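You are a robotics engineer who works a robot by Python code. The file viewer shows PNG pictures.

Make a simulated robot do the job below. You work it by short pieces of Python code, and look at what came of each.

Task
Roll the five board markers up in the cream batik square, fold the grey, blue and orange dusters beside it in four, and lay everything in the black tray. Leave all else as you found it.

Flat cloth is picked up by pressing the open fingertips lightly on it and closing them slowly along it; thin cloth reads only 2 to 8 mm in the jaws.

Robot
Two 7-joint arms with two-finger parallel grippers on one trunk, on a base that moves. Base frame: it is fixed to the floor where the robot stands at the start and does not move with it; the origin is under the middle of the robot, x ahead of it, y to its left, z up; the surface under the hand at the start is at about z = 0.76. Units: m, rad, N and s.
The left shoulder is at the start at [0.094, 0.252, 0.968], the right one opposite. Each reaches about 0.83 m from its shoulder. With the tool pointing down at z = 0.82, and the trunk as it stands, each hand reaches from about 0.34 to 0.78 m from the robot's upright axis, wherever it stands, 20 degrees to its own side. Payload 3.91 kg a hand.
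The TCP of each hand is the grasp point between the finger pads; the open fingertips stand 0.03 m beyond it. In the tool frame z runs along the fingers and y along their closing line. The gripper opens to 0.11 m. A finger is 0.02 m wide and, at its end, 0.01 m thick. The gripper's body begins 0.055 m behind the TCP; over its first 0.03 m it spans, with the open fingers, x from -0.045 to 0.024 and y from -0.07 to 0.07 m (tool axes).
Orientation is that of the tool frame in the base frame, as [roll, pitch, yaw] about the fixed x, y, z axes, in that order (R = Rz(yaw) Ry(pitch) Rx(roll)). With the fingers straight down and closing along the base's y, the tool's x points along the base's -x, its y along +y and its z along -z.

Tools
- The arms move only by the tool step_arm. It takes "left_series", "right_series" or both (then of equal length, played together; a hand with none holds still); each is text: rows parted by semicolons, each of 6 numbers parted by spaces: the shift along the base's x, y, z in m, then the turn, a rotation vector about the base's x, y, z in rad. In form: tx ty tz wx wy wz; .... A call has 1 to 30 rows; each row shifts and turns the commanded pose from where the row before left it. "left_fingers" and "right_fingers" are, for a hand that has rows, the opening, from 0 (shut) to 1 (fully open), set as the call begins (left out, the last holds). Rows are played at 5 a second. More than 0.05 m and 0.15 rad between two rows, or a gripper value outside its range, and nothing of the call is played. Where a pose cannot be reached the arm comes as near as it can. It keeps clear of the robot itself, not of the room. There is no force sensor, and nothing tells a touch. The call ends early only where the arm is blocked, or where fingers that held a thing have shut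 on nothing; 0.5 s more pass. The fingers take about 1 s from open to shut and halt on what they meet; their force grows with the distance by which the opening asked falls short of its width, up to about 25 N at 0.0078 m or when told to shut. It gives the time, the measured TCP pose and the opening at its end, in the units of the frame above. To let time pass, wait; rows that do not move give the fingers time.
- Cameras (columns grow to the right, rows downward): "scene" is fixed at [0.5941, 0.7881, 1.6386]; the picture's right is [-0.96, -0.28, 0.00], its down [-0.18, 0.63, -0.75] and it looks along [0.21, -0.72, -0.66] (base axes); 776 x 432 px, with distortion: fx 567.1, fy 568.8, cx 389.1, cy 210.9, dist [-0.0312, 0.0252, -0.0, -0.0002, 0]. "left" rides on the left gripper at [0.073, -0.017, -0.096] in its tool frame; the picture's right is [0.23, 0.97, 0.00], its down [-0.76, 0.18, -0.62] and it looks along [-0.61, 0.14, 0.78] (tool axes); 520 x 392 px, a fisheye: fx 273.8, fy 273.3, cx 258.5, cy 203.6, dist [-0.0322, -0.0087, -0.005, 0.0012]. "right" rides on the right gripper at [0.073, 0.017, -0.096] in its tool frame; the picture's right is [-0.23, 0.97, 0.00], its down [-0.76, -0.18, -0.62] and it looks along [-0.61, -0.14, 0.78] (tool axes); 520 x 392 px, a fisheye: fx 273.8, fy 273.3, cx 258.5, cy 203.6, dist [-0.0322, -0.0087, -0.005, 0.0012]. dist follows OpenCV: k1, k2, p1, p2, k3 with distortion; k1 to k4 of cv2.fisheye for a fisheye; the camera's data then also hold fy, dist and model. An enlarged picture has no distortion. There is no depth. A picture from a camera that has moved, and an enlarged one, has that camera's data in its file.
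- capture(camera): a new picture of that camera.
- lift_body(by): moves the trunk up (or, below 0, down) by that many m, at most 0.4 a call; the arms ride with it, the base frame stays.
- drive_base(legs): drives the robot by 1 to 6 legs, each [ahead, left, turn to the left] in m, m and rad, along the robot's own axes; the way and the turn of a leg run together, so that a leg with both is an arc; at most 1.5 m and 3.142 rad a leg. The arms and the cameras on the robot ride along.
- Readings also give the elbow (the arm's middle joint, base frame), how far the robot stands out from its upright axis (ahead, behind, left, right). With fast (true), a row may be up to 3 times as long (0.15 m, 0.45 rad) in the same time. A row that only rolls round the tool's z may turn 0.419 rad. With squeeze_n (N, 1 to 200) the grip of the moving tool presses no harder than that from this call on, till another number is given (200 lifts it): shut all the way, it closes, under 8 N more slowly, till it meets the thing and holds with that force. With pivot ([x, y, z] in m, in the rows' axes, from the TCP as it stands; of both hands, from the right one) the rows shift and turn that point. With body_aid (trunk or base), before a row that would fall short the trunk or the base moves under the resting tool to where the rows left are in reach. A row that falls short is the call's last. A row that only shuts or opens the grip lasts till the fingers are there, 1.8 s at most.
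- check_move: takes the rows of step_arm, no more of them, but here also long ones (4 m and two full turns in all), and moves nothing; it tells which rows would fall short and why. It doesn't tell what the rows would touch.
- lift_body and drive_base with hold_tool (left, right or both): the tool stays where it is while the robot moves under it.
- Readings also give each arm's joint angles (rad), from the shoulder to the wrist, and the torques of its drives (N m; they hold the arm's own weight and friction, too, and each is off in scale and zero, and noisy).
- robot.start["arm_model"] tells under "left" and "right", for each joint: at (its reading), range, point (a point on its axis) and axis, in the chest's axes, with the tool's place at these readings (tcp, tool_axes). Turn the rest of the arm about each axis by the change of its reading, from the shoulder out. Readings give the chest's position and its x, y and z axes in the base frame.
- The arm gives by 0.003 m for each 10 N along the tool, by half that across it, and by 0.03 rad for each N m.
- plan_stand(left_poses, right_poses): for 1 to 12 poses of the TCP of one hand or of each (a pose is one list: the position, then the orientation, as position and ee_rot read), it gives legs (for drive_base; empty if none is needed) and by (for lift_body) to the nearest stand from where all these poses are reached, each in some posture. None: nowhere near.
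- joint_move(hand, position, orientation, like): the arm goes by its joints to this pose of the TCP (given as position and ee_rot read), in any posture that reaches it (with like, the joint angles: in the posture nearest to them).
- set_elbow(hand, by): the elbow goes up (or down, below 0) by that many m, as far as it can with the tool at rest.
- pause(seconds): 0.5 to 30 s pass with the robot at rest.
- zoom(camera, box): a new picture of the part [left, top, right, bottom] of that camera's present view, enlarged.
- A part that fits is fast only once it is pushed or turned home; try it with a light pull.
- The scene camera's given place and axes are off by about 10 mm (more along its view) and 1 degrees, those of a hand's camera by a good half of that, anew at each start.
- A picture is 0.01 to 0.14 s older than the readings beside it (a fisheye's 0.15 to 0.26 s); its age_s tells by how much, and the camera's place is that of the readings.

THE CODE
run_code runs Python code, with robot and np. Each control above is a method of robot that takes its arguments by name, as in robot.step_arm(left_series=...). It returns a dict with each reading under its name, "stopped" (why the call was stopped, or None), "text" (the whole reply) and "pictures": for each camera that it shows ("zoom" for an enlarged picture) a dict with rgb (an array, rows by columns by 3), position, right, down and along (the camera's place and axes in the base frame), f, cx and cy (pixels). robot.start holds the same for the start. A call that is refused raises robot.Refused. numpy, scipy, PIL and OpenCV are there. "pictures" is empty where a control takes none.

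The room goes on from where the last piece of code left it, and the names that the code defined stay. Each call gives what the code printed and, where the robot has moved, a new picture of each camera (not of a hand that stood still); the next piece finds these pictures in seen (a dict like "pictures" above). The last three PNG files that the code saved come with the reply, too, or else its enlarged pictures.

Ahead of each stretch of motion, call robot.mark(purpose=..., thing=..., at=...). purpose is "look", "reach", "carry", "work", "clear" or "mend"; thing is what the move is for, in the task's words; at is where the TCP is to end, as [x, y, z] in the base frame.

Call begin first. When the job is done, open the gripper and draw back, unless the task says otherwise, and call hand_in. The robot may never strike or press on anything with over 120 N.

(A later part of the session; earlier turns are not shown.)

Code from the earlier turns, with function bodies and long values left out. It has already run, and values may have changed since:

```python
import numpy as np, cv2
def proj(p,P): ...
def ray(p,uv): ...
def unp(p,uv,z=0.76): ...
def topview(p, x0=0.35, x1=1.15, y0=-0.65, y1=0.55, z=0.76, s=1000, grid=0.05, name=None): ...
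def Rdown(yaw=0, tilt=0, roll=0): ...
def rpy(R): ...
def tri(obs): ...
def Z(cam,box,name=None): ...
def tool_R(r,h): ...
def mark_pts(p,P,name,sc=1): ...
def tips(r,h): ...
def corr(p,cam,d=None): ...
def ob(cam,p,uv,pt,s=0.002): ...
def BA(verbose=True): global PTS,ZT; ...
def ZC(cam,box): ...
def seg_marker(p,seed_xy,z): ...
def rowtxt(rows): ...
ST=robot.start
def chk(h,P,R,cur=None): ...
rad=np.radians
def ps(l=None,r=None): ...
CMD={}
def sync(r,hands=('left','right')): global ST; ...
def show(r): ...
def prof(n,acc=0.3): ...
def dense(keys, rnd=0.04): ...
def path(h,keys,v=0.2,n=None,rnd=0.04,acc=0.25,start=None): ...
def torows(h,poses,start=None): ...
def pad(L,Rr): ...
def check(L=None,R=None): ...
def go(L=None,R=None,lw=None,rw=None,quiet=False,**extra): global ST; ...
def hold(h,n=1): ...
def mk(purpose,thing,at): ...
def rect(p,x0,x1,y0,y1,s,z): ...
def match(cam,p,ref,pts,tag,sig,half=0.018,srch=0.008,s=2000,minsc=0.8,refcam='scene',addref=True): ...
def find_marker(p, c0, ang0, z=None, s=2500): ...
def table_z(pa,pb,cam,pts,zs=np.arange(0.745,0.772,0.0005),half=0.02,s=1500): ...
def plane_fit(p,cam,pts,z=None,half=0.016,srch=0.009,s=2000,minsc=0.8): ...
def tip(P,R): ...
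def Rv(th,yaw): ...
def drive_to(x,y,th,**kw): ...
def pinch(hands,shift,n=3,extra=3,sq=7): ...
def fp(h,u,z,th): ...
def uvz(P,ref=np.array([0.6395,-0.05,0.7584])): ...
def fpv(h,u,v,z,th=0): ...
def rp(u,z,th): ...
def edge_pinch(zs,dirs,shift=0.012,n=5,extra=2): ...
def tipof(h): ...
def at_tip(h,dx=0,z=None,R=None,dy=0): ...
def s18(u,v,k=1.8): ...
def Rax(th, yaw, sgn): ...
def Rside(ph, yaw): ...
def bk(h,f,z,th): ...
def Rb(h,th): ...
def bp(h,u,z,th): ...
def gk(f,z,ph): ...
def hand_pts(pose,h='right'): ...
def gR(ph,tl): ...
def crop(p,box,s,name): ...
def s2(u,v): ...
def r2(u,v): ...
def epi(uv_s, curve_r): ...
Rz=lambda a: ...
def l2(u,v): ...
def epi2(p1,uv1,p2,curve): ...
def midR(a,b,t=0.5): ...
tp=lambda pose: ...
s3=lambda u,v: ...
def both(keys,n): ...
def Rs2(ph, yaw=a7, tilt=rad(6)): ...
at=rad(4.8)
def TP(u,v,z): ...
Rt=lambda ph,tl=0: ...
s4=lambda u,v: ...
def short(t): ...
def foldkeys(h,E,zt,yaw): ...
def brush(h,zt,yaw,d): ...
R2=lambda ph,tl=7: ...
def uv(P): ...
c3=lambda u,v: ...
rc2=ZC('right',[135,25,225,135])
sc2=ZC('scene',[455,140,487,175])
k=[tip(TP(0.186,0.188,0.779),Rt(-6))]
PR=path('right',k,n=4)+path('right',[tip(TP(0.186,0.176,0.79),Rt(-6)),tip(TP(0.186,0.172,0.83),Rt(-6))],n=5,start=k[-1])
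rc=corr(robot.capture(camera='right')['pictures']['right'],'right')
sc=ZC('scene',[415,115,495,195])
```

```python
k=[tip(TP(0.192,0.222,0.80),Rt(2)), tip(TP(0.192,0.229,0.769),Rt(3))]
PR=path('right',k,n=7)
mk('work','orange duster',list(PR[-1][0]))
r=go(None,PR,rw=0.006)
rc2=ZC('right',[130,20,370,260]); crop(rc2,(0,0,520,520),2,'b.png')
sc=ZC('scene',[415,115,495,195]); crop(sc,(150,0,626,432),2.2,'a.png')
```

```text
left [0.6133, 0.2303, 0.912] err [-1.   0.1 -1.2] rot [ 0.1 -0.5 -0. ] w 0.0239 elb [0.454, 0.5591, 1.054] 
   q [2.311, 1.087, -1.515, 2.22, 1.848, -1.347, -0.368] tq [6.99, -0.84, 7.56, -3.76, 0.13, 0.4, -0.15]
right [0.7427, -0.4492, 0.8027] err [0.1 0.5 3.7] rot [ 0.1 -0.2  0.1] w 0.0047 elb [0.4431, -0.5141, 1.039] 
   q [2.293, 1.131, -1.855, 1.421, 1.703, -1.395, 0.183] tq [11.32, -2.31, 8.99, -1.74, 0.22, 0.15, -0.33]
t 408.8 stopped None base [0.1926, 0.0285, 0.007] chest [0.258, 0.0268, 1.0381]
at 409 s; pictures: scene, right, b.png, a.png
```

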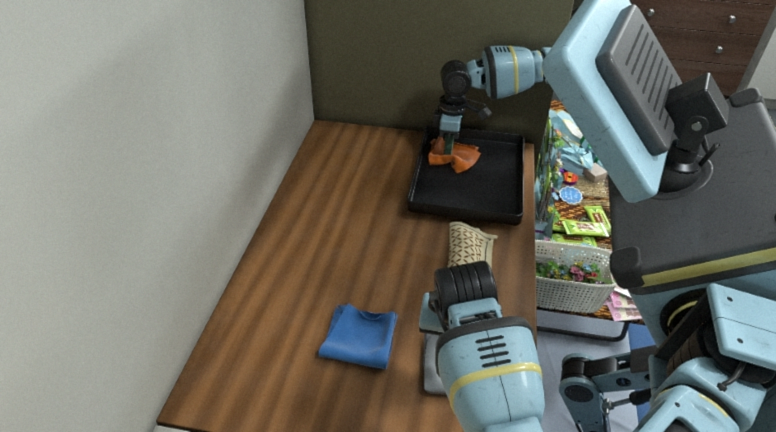

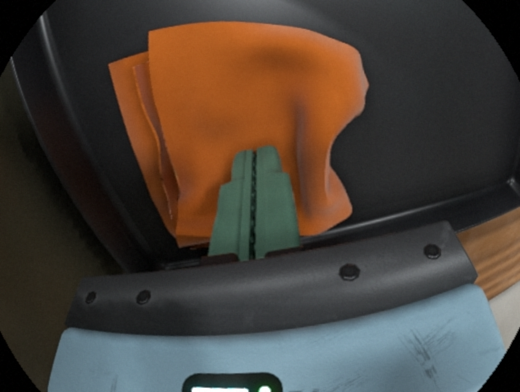

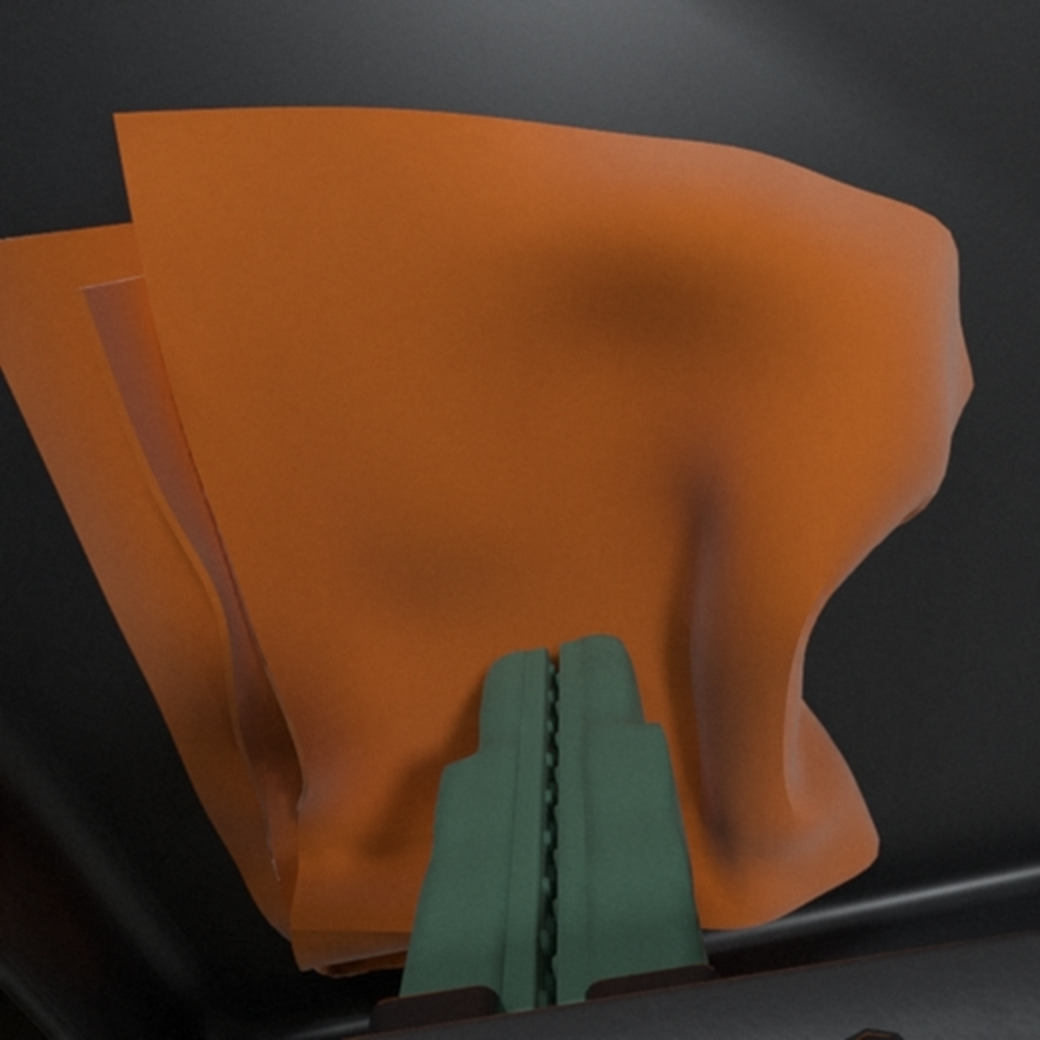

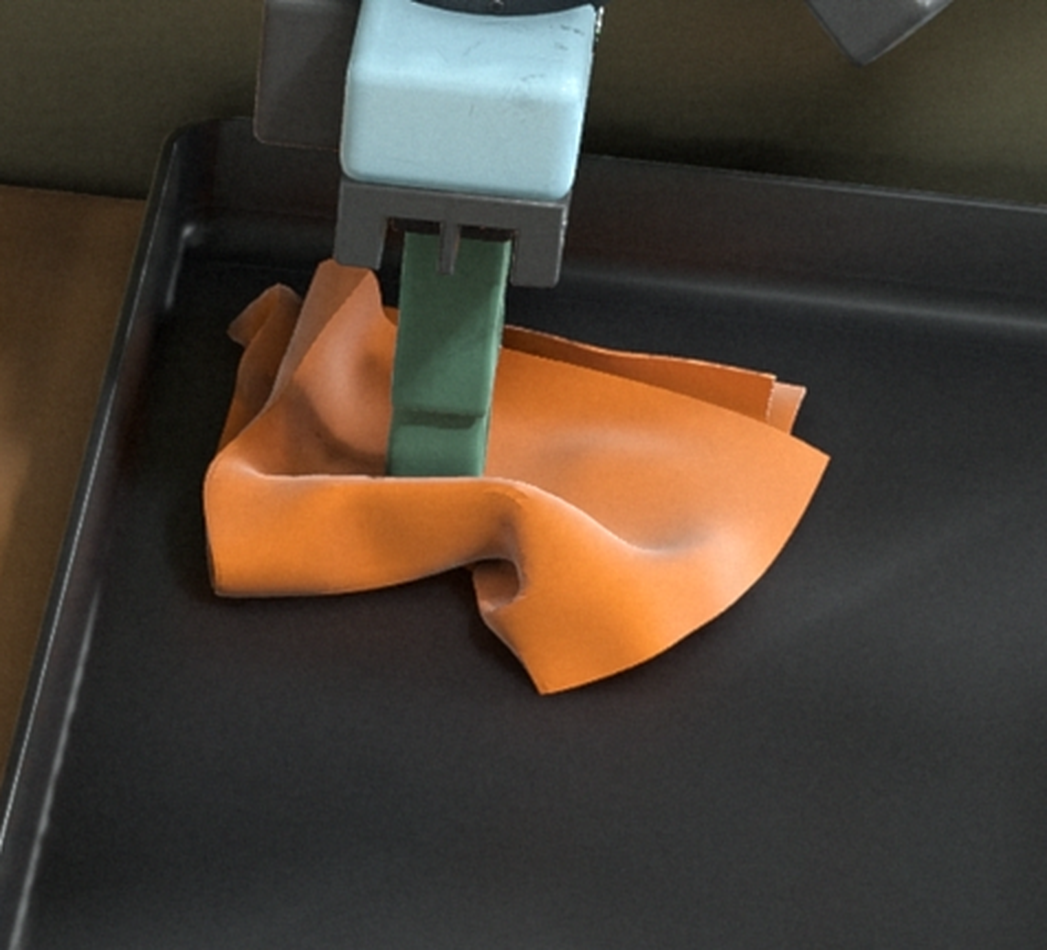

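```python
def spread(h,u,v_fixed,z,w0,w1,ph,n=2):
    out=[]
    for i in range(n):
        w=w0+(w1-w0)*(i+1)/n
        out.append(tip(TP(u,v_fixed-w/2,z+w/2*np.sin(rad(ph))),Rt(ph)))
    return out
vf=0.229+0.0025
r=go(None,spread('right',0.192,vf,0.7675,0.005,0.045,2.5),rw=0.045,quiet=True)
r=go(None,spread('right',0.192,vf,0.7675,0.045,0.088,2.0),rw=0.088)
rc2=ZC('right',[130,20,400,280]); crop(rc2,(0,0,520,520),2,'b.png')
sc=ZC('scene',[415,115,495,195]); crop(sc,(150,0,626,432),2.2,'a.png')
```

```text
left [0.6133, 0.23, 0.9121] err [-1.  -0.2 -1.1] rot [ 0.2 -0.4 -0. ] w 0.0239 elb [0.454, 0.5591, 1.054] 
   q [2.311, 1.087, -1.515, 2.22, 1.848, -1.347, -0.368] tq [7.36, -0.41, 7.65, -3.75, 0.23, 0.42, -0.12]
right [0.7391, -0.4086, 0.8031] err [-0.  -0.8  4.1] rot [-0.4  0.1 -0.1] w 0.0884 elb [0.451, -0.5091, 1.0401] 
   q [2.292, 1.103, -1.843, 1.532, 1.66, -1.403, 0.33] tq [11.02, -3.53, 8.83, -1.62, 0.66, 0.12, -0.31]
t 410.4 stopped None base [0.1926, 0.0285, 0.007] chest [0.258, 0.0266, 1.038]
at 410 s; pictures: scene, right, b.png, a.png
```

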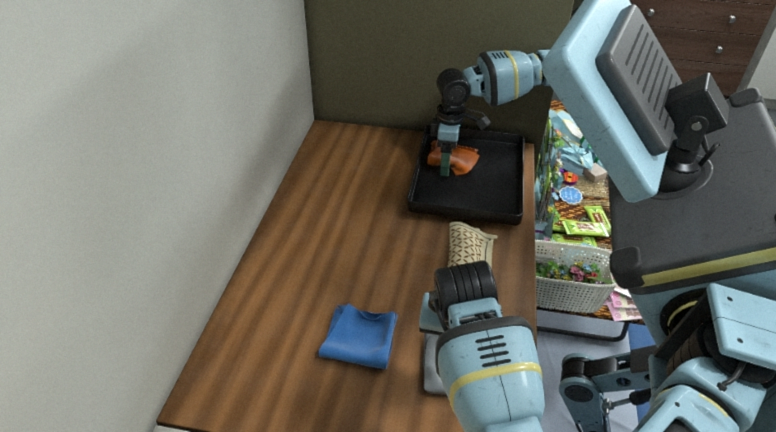

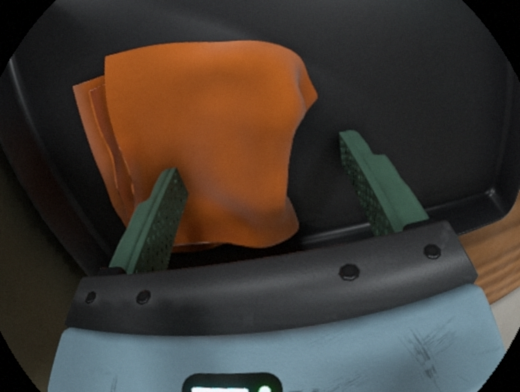

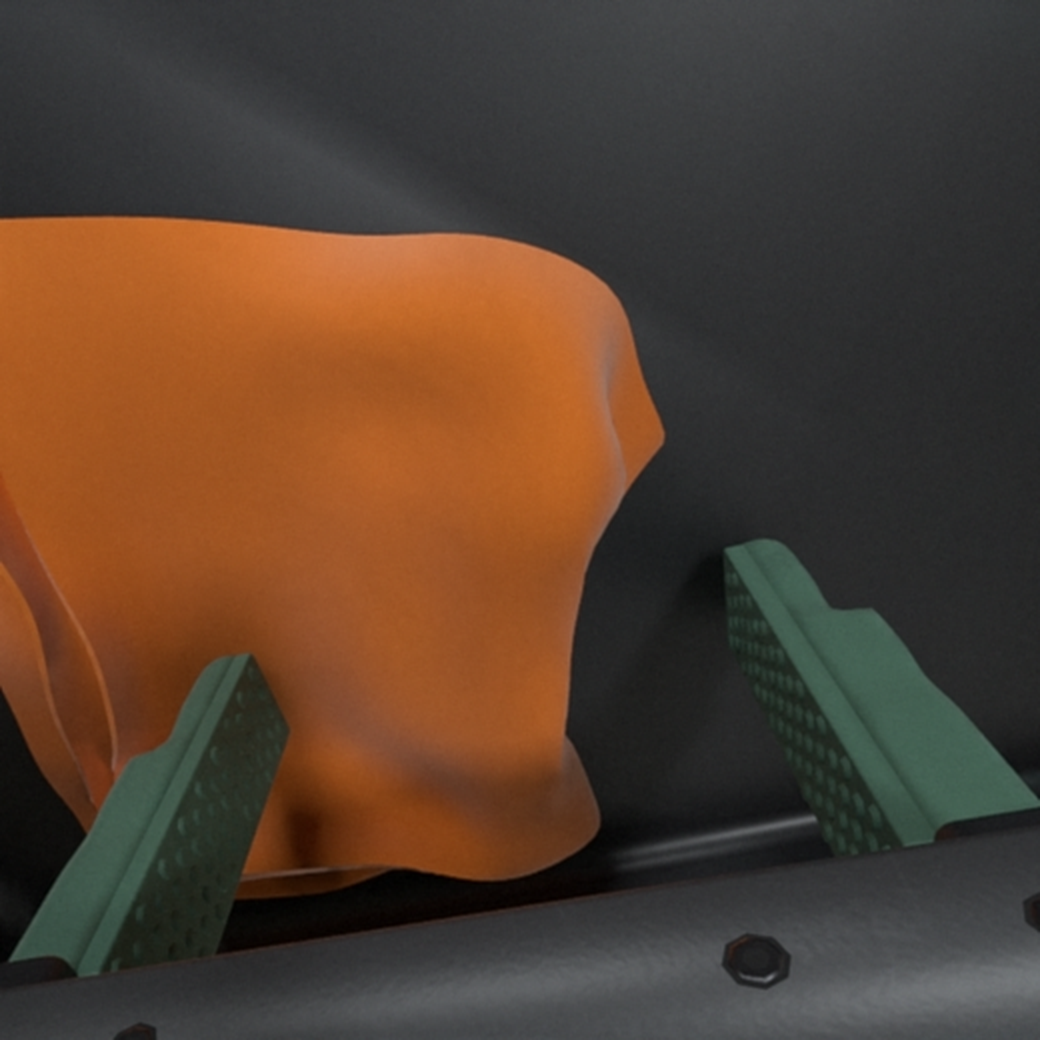

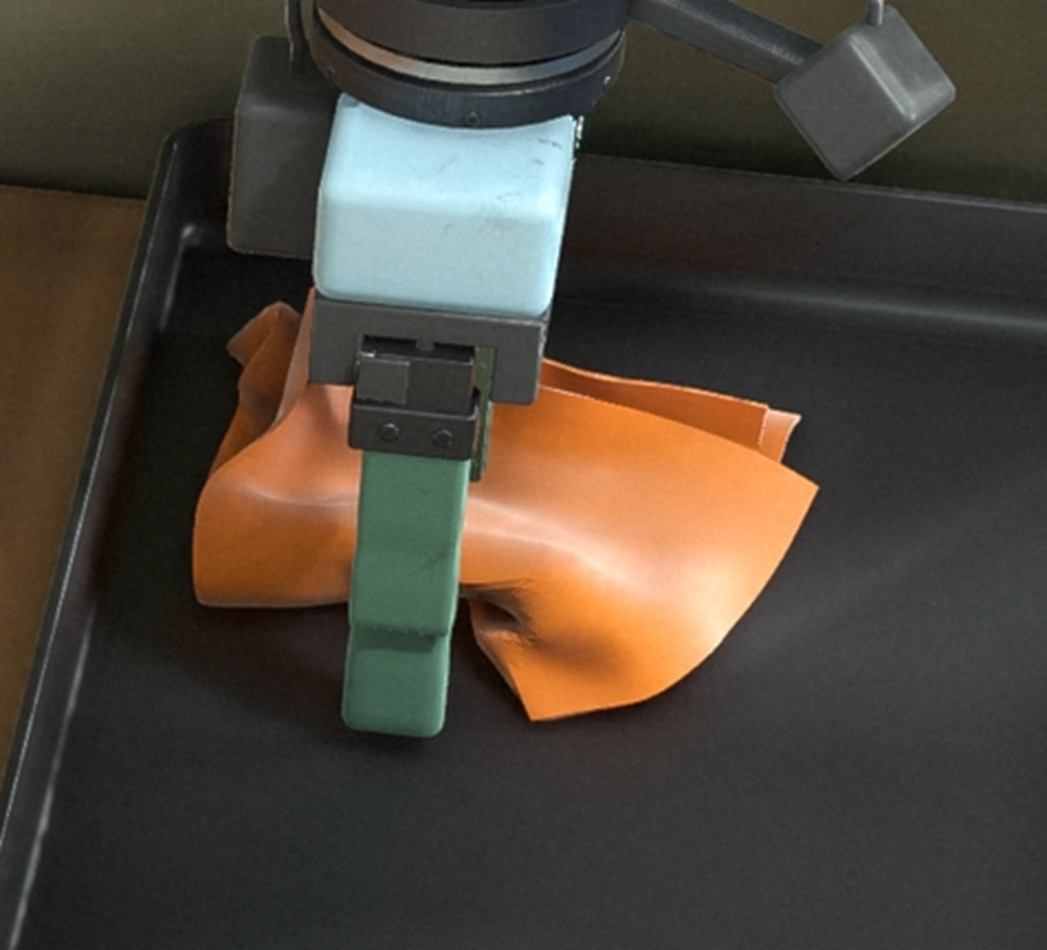

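```python
Ry=lambda yaw,ph=0: Rs2(rad(ph),yaw=at+rad(yaw),tilt=0)
k=[tip(TP(0.192,0.187,0.80),Rt(2)), tip(TP(0.185,0.185,0.835),Ry(35)), tip(TP(0.18,0.182,0.83),Ry(90))]
PR=path('right',k,n=13)
t=check(None,PR); print(short(t))
if 'every row' in t:
    mk('work','orange duster',list(PR[-1][0]))
    r=go(None,PR[:3],quiet=True)
    r=go(None,PR[3:],rw=0.006)
    rc=corr(robot.capture(camera='right')['pictures']['right'],'right')
    topview(rc,0.62,0.84,-0.56,-0.33,z=0.773,s=3800,grid=0.02,name='b.png')
    sc=ZC('scene',[422,135,485,185]); crop(sc,(100,0,676,432),2,'a.png')
```

```text
OK
Traceback (most recent call last):
  File "code186", line 8, in <module>
    r=go(None,PR[3:],rw=0.006)
  File "code15", line 65, in go
    r=robot.step_arm(**kw);ST=r;LOG.append(r)
Refused: row 1 steps farther than a row can; nothing moved
at 411 s; pictures: scene, right
```

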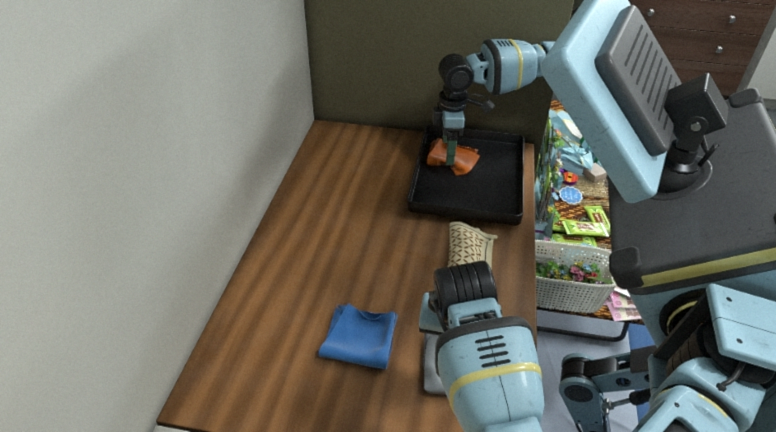

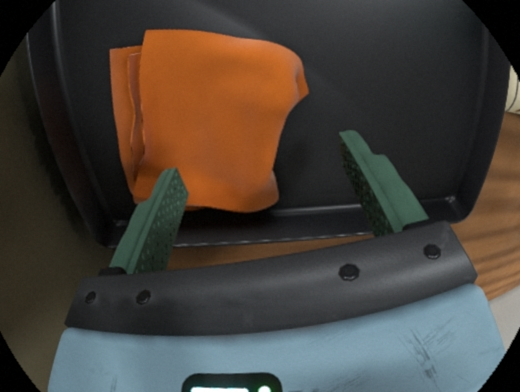

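```python
print(CMD['right'][0], ST['right_position'])
rc=corr(robot.capture(camera='right')['pictures']['right'],'right')
topview(rc,0.62,0.84,-0.56,-0.33,z=0.773,s=3800,grid=0.02,name='b.png')
sc=ZC('scene',[422,135,485,185]); crop(sc,(100,0,676,432),2,'a.png')
```

```text
[ 0.7368661  -0.40657709  0.84061684] [0.7363, -0.4062, 0.8423]
at 411 s; pictures: b.png, a.png
```

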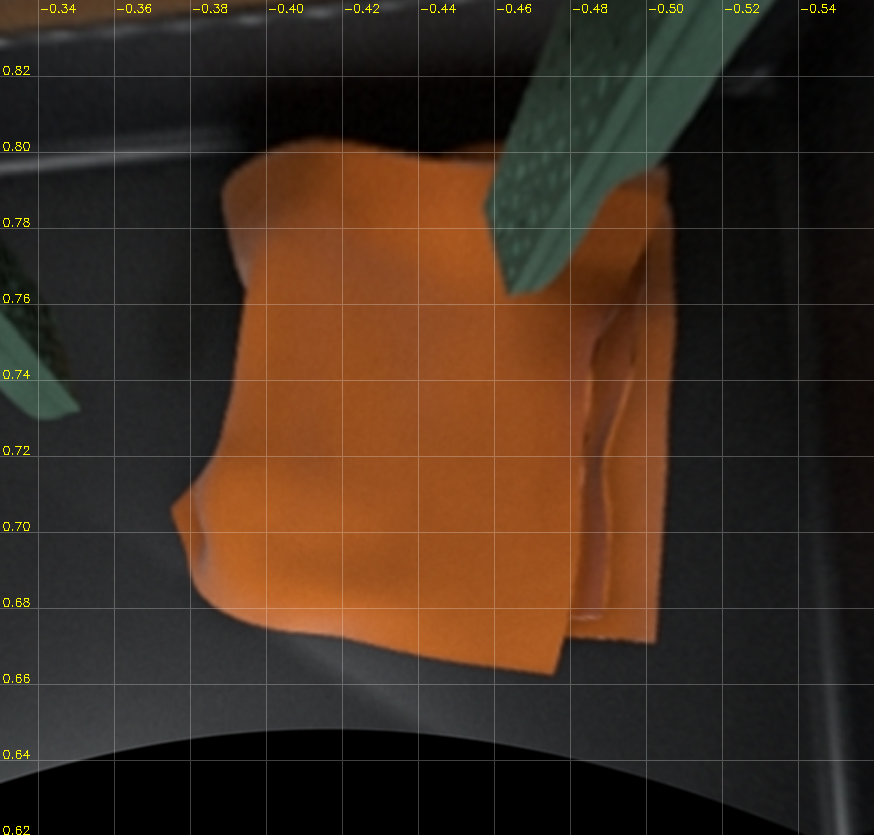

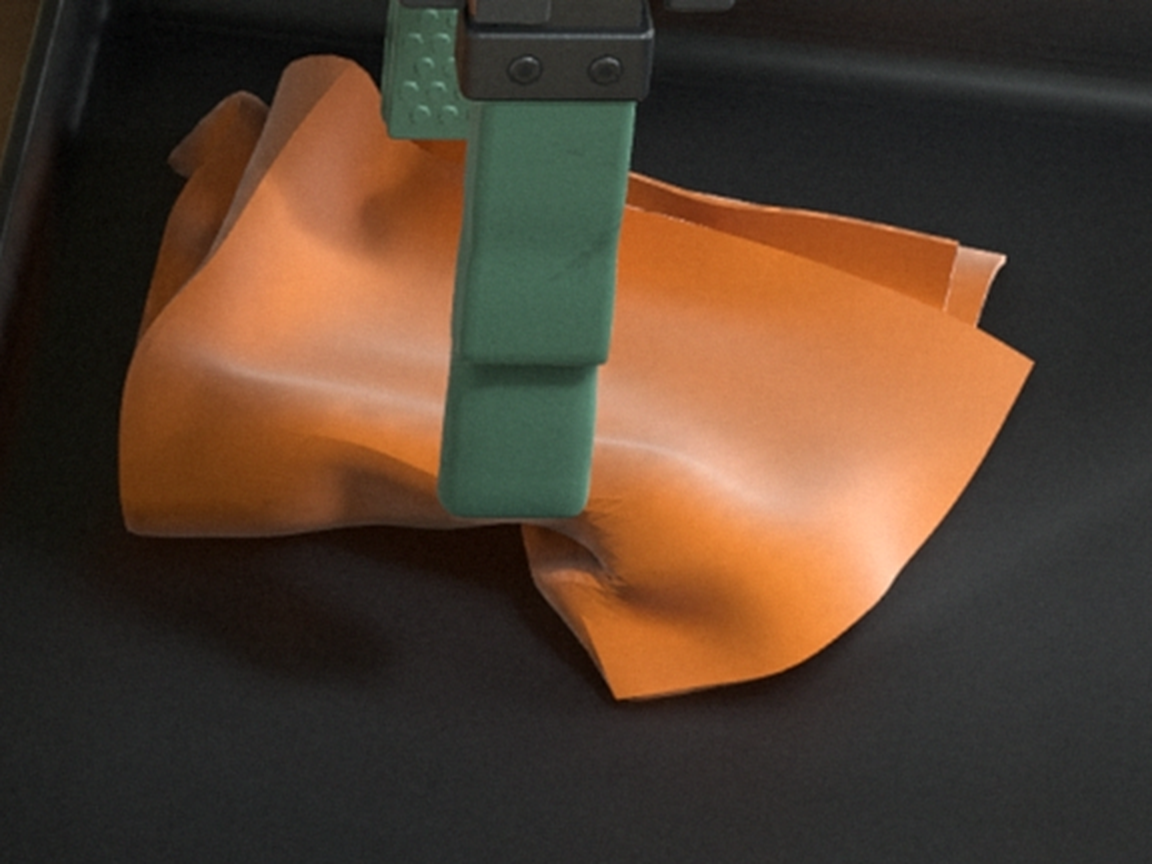

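```python
k=[tip(TP(0.19,0.184,0.825),Ry(45)), tip(TP(0.192,0.180,0.812),Ry(90))]
PR=path('right',k,n=13)+path('right',[tip(TP(0.193,0.180,0.771),Ry(90))],n=5,start=k[-1])
t=check(None,PR); print(short(t))
if 'every row' in t:
    mk('work','orange duster',list(PR[-1][0]))
    r=go(None,PR,rw=0.006)
    rc2=ZC('right',[110,10,400,280]); crop(rc2,(0,0,520,520),2,'b.png')
    sc=ZC('scene',[422,135,485,185]); crop(sc,(100,0,676,432),2,'a.png')
```

```text
OK
left [0.6133, 0.2303, 0.912] err [-1.   0.1 -1.2] rot [ 0.1 -0.5 -0. ] w 0.0239 elb [0.454, 0.559, 1.0529] 
   q [2.314, 1.087, -1.513, 2.218, 1.85, -1.349, -0.367] tq [6.85, -0.78, 6.75, -3.3, 0.13, 0.38, -0.19]
right [0.7396, -0.3983, 0.8046] err [0.2 0.9 3.6] rot [-0.1 -0.1 -0.1] w 0.0052 elb [0.4549, -0.5072, 1.0419] 
   q [2.306, 1.087, -1.854, 1.564, 1.634, -1.408, -1.19] tq [12.19, -3.07, 9.07, -2.12, 0.13, 0.07, -0.33]
t 415.4 stopped None base [0.1926, 0.0286, 0.007] chest [0.2585, 0.0266, 1.0369]
at 415 s; pictures: scene, right, b.png, a.png
```

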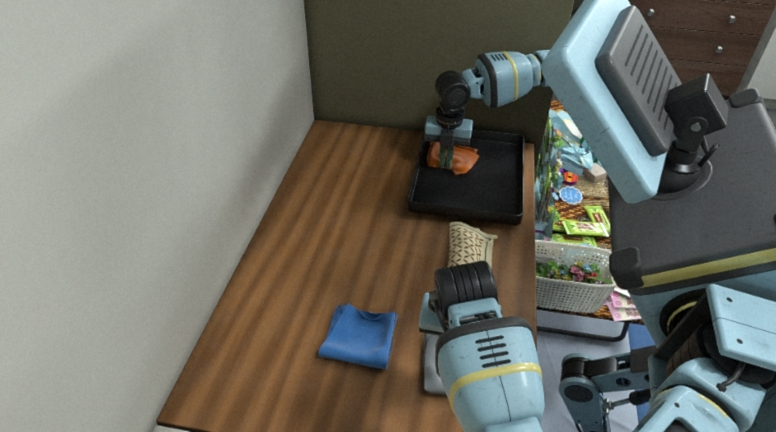

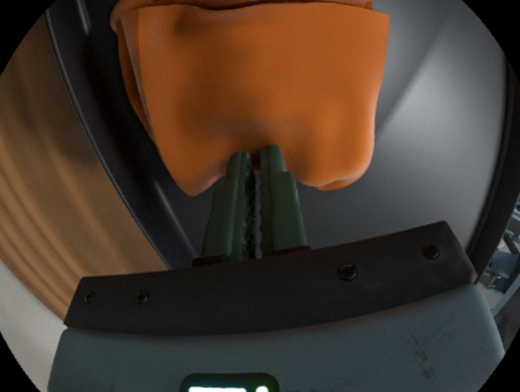

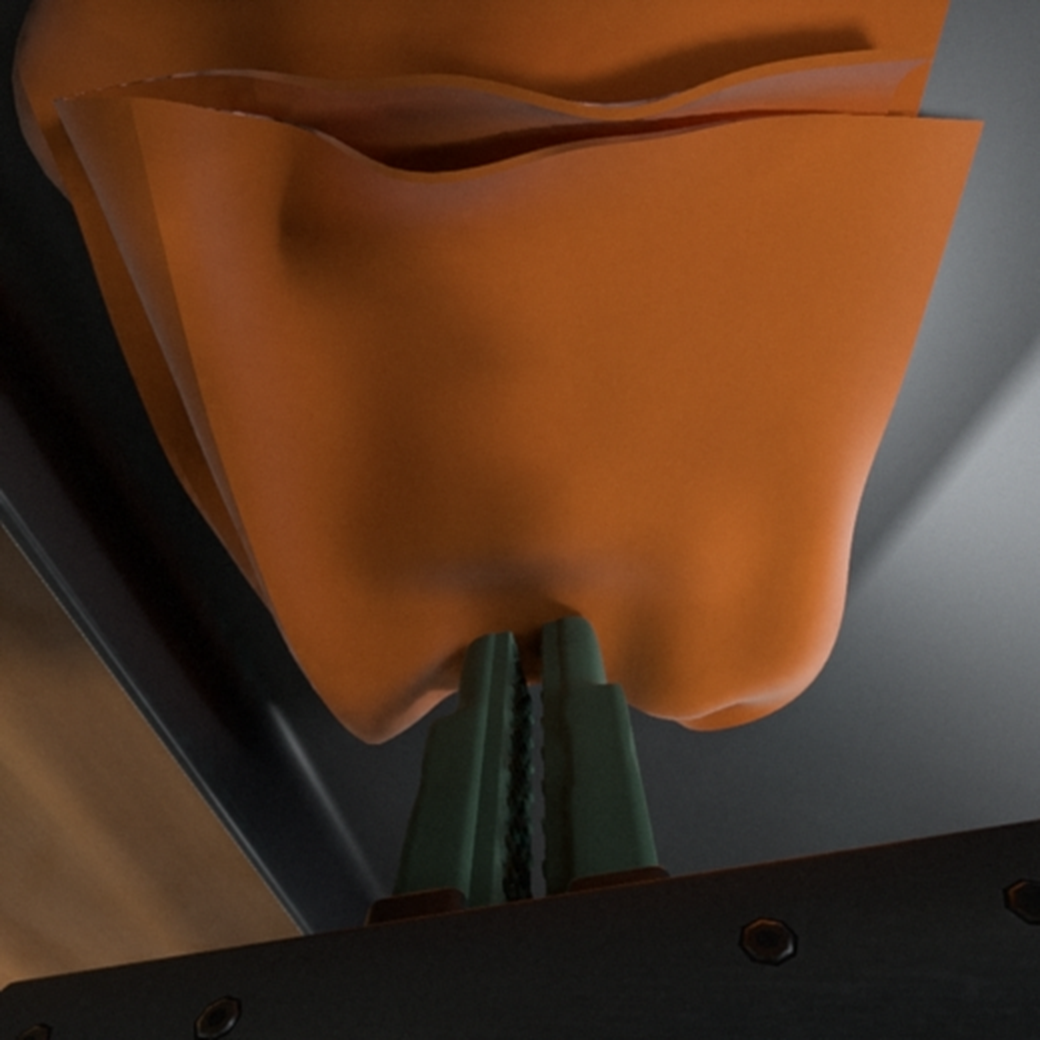

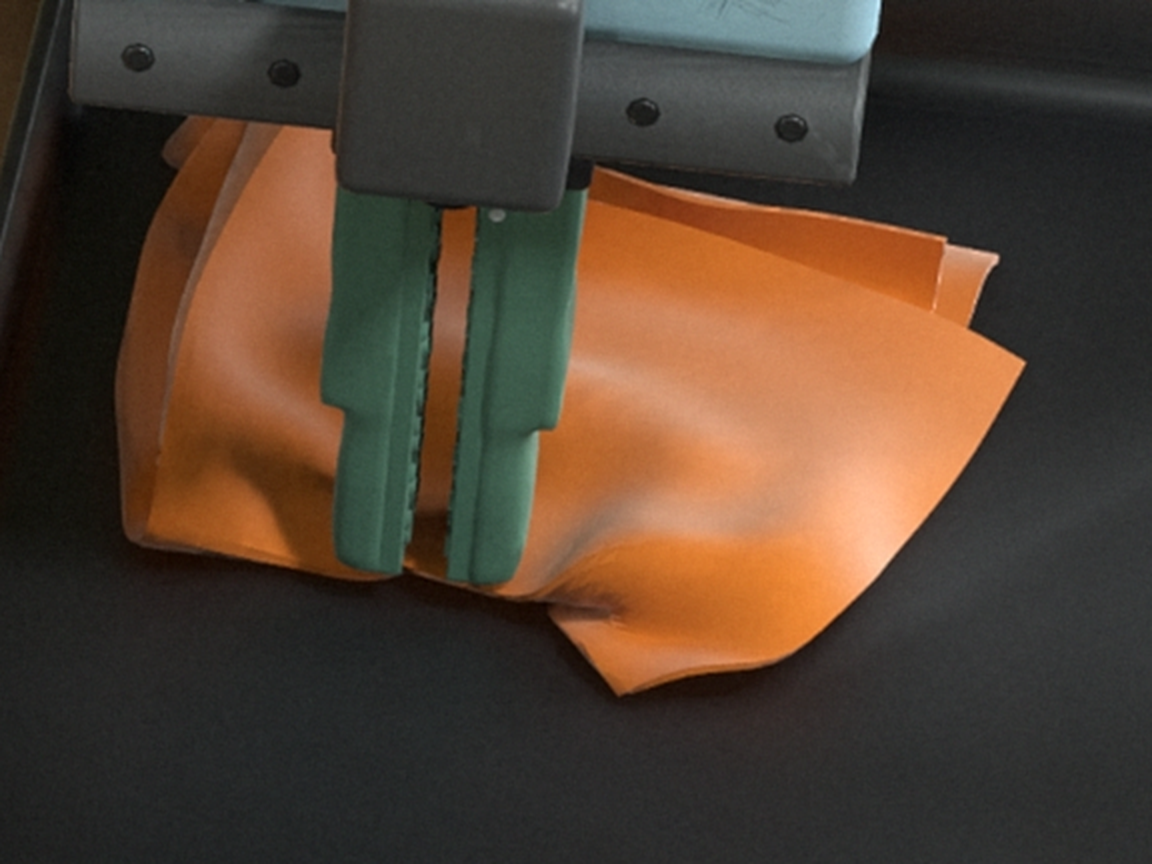

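```python
def spread_u(u_fixed,v,z,w0,w1,ph,n=2):
    out=[]
    for i in range(n):
        w=w0+(w1-w0)*(i+1)/n
        out.append(tip(TP(u_fixed-w/2,v,z+w/2*np.sin(rad(ph))),Ry(90,ph)))
    return out
print(Ry(90,5)[:,2])
r=go(None,spread_u(0.1955,0.180,0.7695,0.005,0.045,1.0),rw=0.045,quiet=True)
r=go(None,spread_u(0.1955,0.180,0.7695,0.045,0.09,0.5),rw=0.09)
rc2=ZC('right',[110,10,400,280]); crop(rc2,(0,0,520,520),2,'b.png')
sc=ZC('scene',[422,135,485,185]); crop(sc,(100,0,676,432),2,'a.png')
```

```text
[-0.08685008 -0.007293   -0.9961947 ]
left [0.6134, 0.2302, 0.912] err [-0.9 -0.  -1.2] rot [ 0.1 -0.5  0.1] w 0.0239 elb [0.454, 0.559, 1.0529] 
   q [2.314, 1.087, -1.513, 2.218, 1.852, -1.349, -0.367] tq [7.24, -0.7, 7.13, -3.48, 0.11, 0.32, -0.08]
right [0.697, -0.4011, 0.8029] err [-0.3  1.7  3. ] rot [-0.1 -0.4  0.1] w 0.09 elb [0.4189, -0.5271, 1.037] 
   q [2.309, 1.211, -1.843, 1.742, 1.593, -1.426, -1.133] tq [10.17, -2.91, 9.55, -1.75, 0.4, -0.19, -0.33]
t 417.1 stopped None base [0.1926, 0.0285, 0.007] chest [0.2586, 0.0265, 1.0368]
at 417 s; pictures: scene, right, b.png, a.png
```

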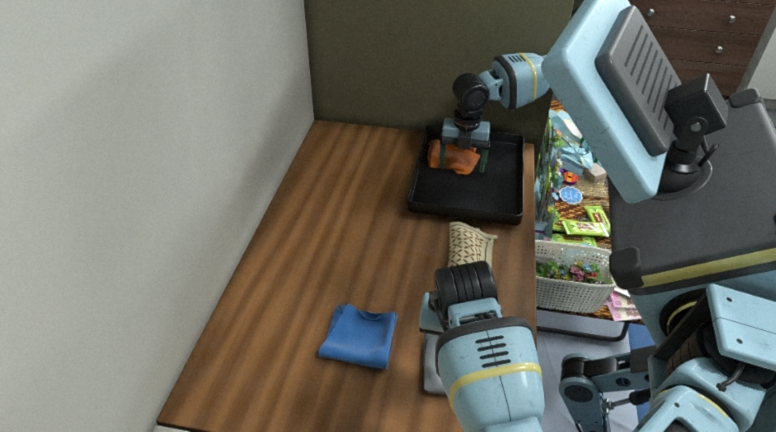

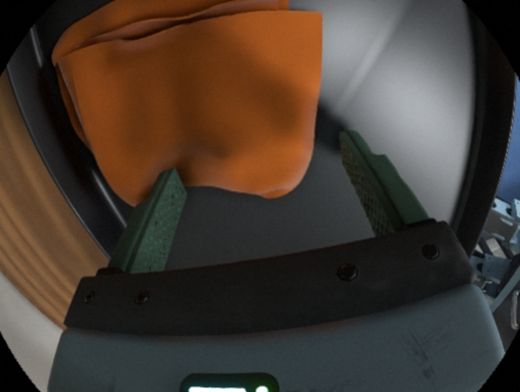

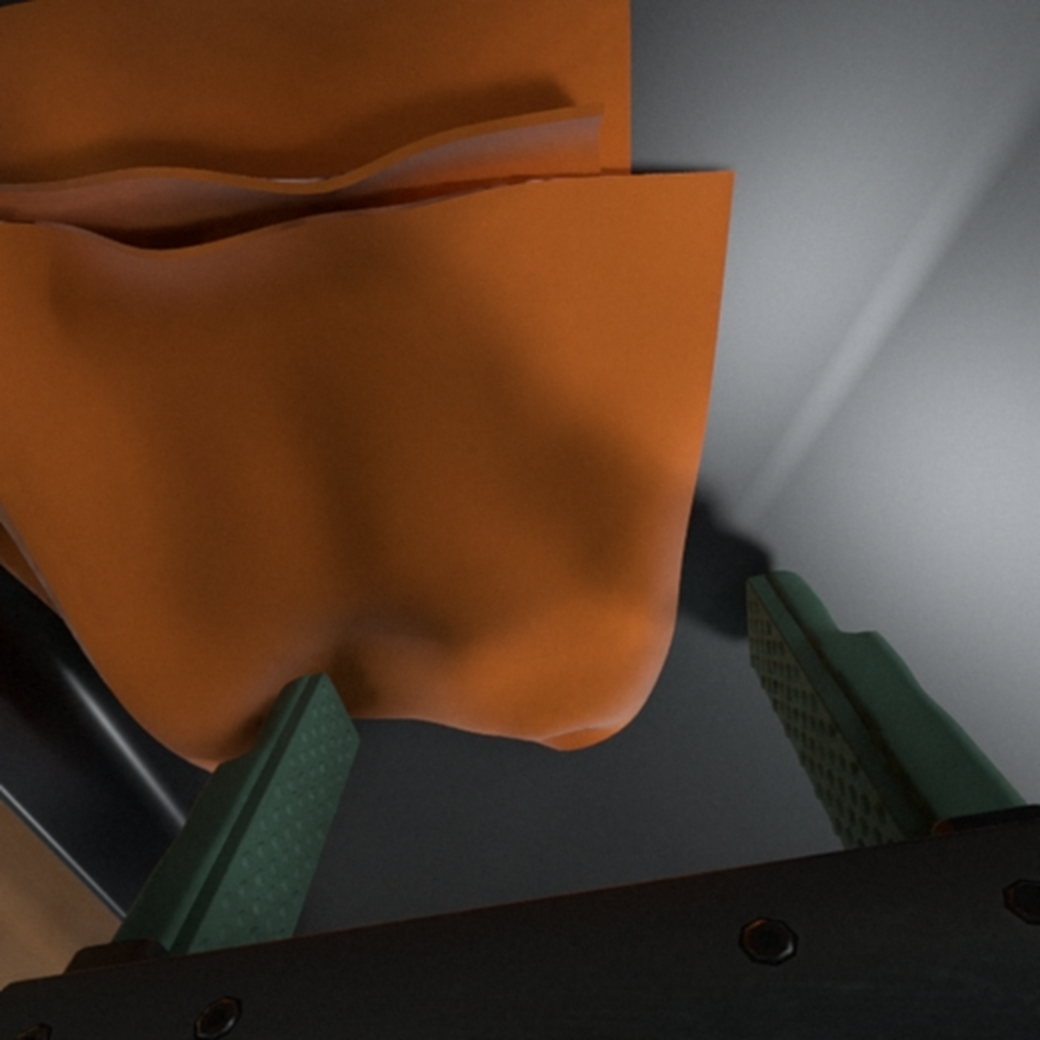

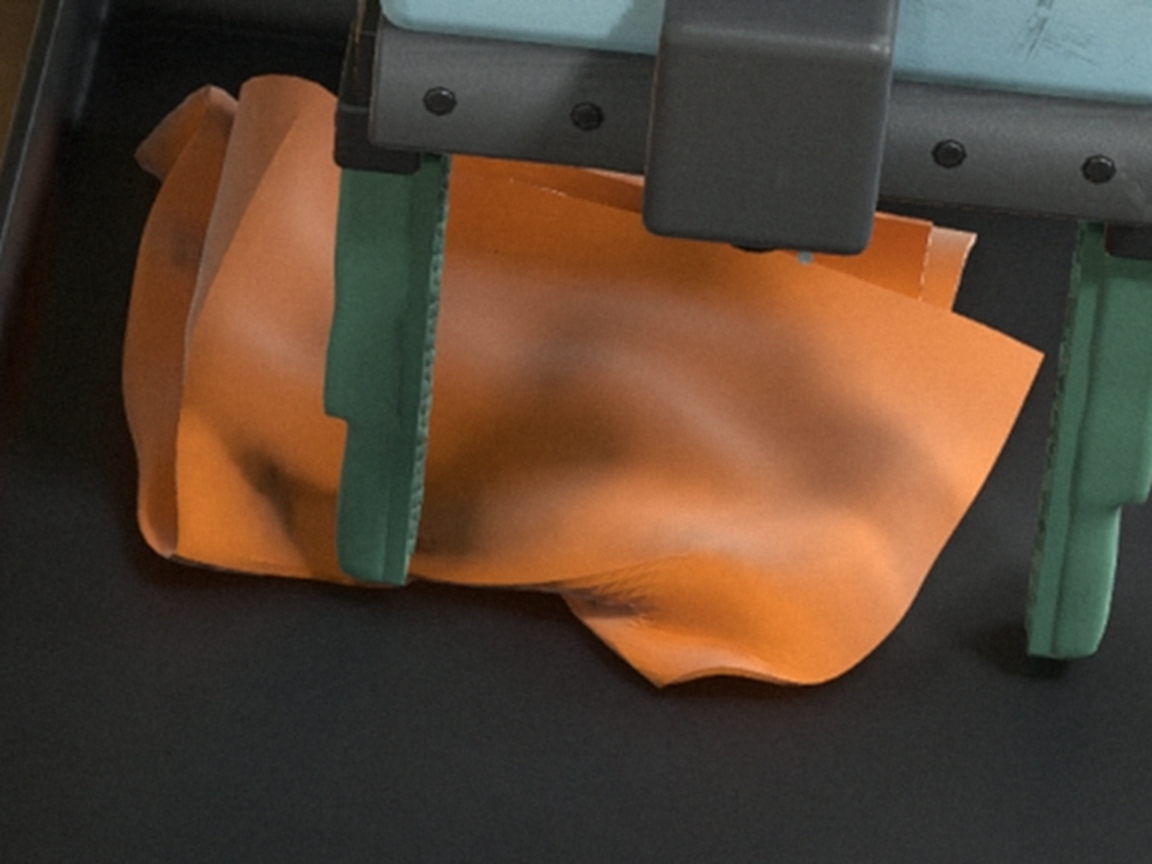

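```python
import inspect
r=robot.capture(camera='scene')
p=r['pictures']['scene']
from PIL import Image
Image.fromarray(p['rgb']).resize((1552,864),Image.LANCZOS).save('a.png')
print(r['text'][:1500])
print(CMD)
```

```text
taken
{'left': (array([0.61428426, 0.23023561, 0.91319078]), array([[-0.06554964,  0.99756405,  0.02385812],
       [ 0.93740358,  0.06975647, -0.341187  ],
       [-0.34202014,  0.        , -0.93969262]])), 'right': (array([ 0.69729507, -0.40275329,  0.79989155]), array([[ 8.36778433e-02, -9.96454916e-01, -8.69593031e-03],
       [-9.96492859e-01, -8.36746571e-02, -7.30217670e-04],
       [-3.42813841e-19,  8.72653550e-03, -9.99961923e-01]]))}
at 417 s; pictures: a.png
```

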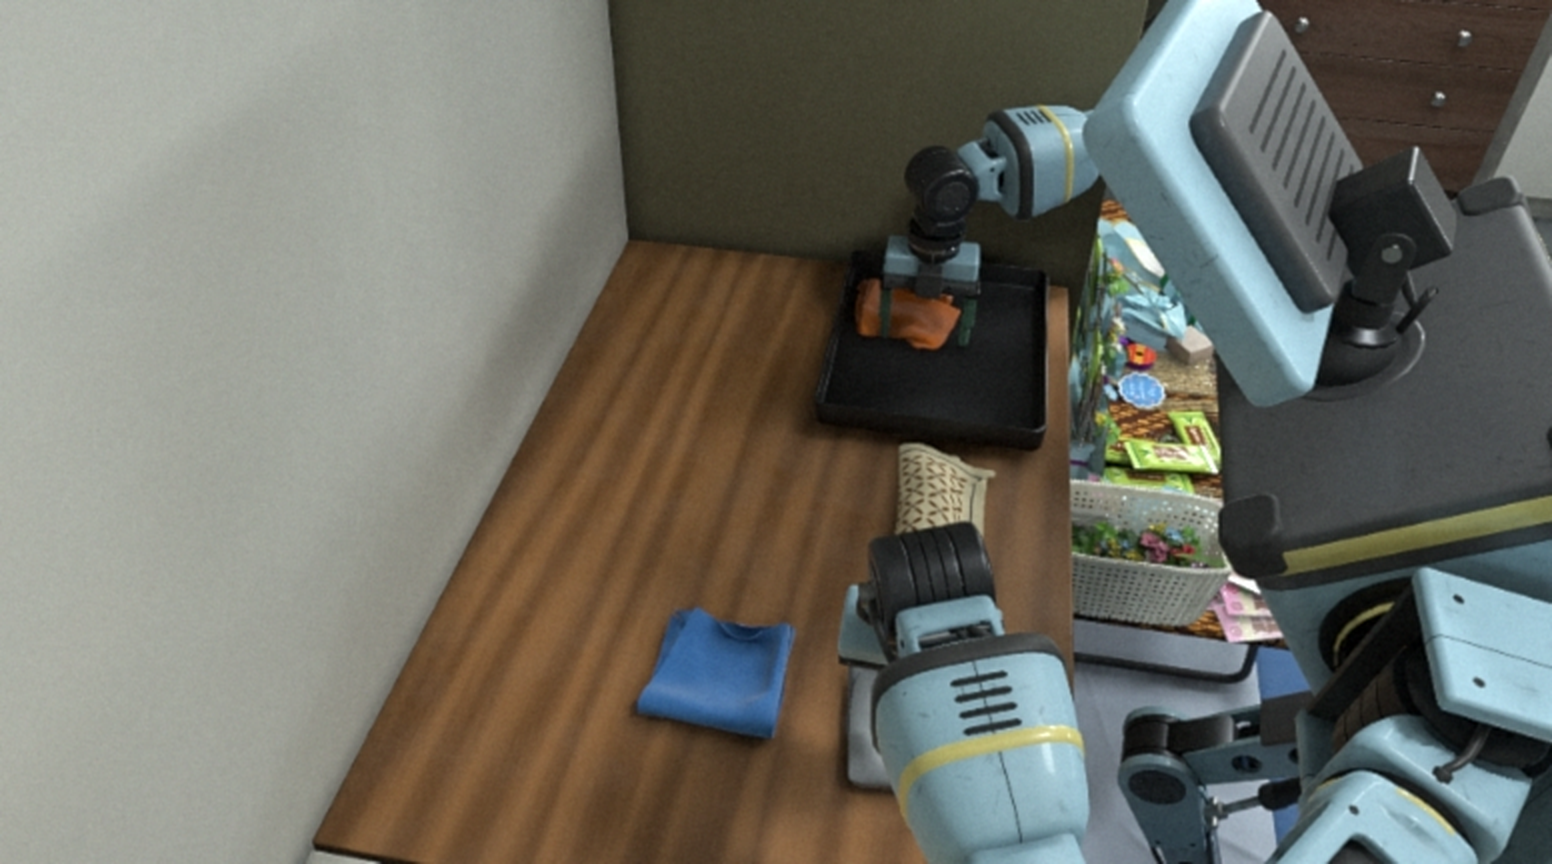

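```python
z1=ZC('scene',[300,280,420,390]); Image.fromarray(z1['rgb']).save('a.png')
z2=ZC('scene',[400,110,540,235]); Image.fromarray(z2['rgb']).save('b.png')
r=robot.capture(camera='left'); pl=r['pictures']['left']
Image.fromarray(pl['rgb']).resize((1040,784),Image.LANCZOS).save('c.png')
print(z1['rgb'].shape)
print(ST.keys() if hasattr(ST,'keys') else ST)
```

```text
(436, 776, 3)
dict_keys(['stopped', 'text', 'time_s', 'left_position', 'left_ee_rot', 'left_width', 'left_joint angles', 'left_joint torques', 'left_elbow', 'right_position', 'right_ee_rot', 'right_width', 'right_joint angles', 'right_joint torques', 'right_elbow', "right joints allow a turn about the tool's z of", 'trunk travel left (down, up)', 'robot x, y, heading', 'stands out', 'chest position', 'chest axes', 'pictures'])
at 417 s; pictures: a.png, b.png, c.png
```

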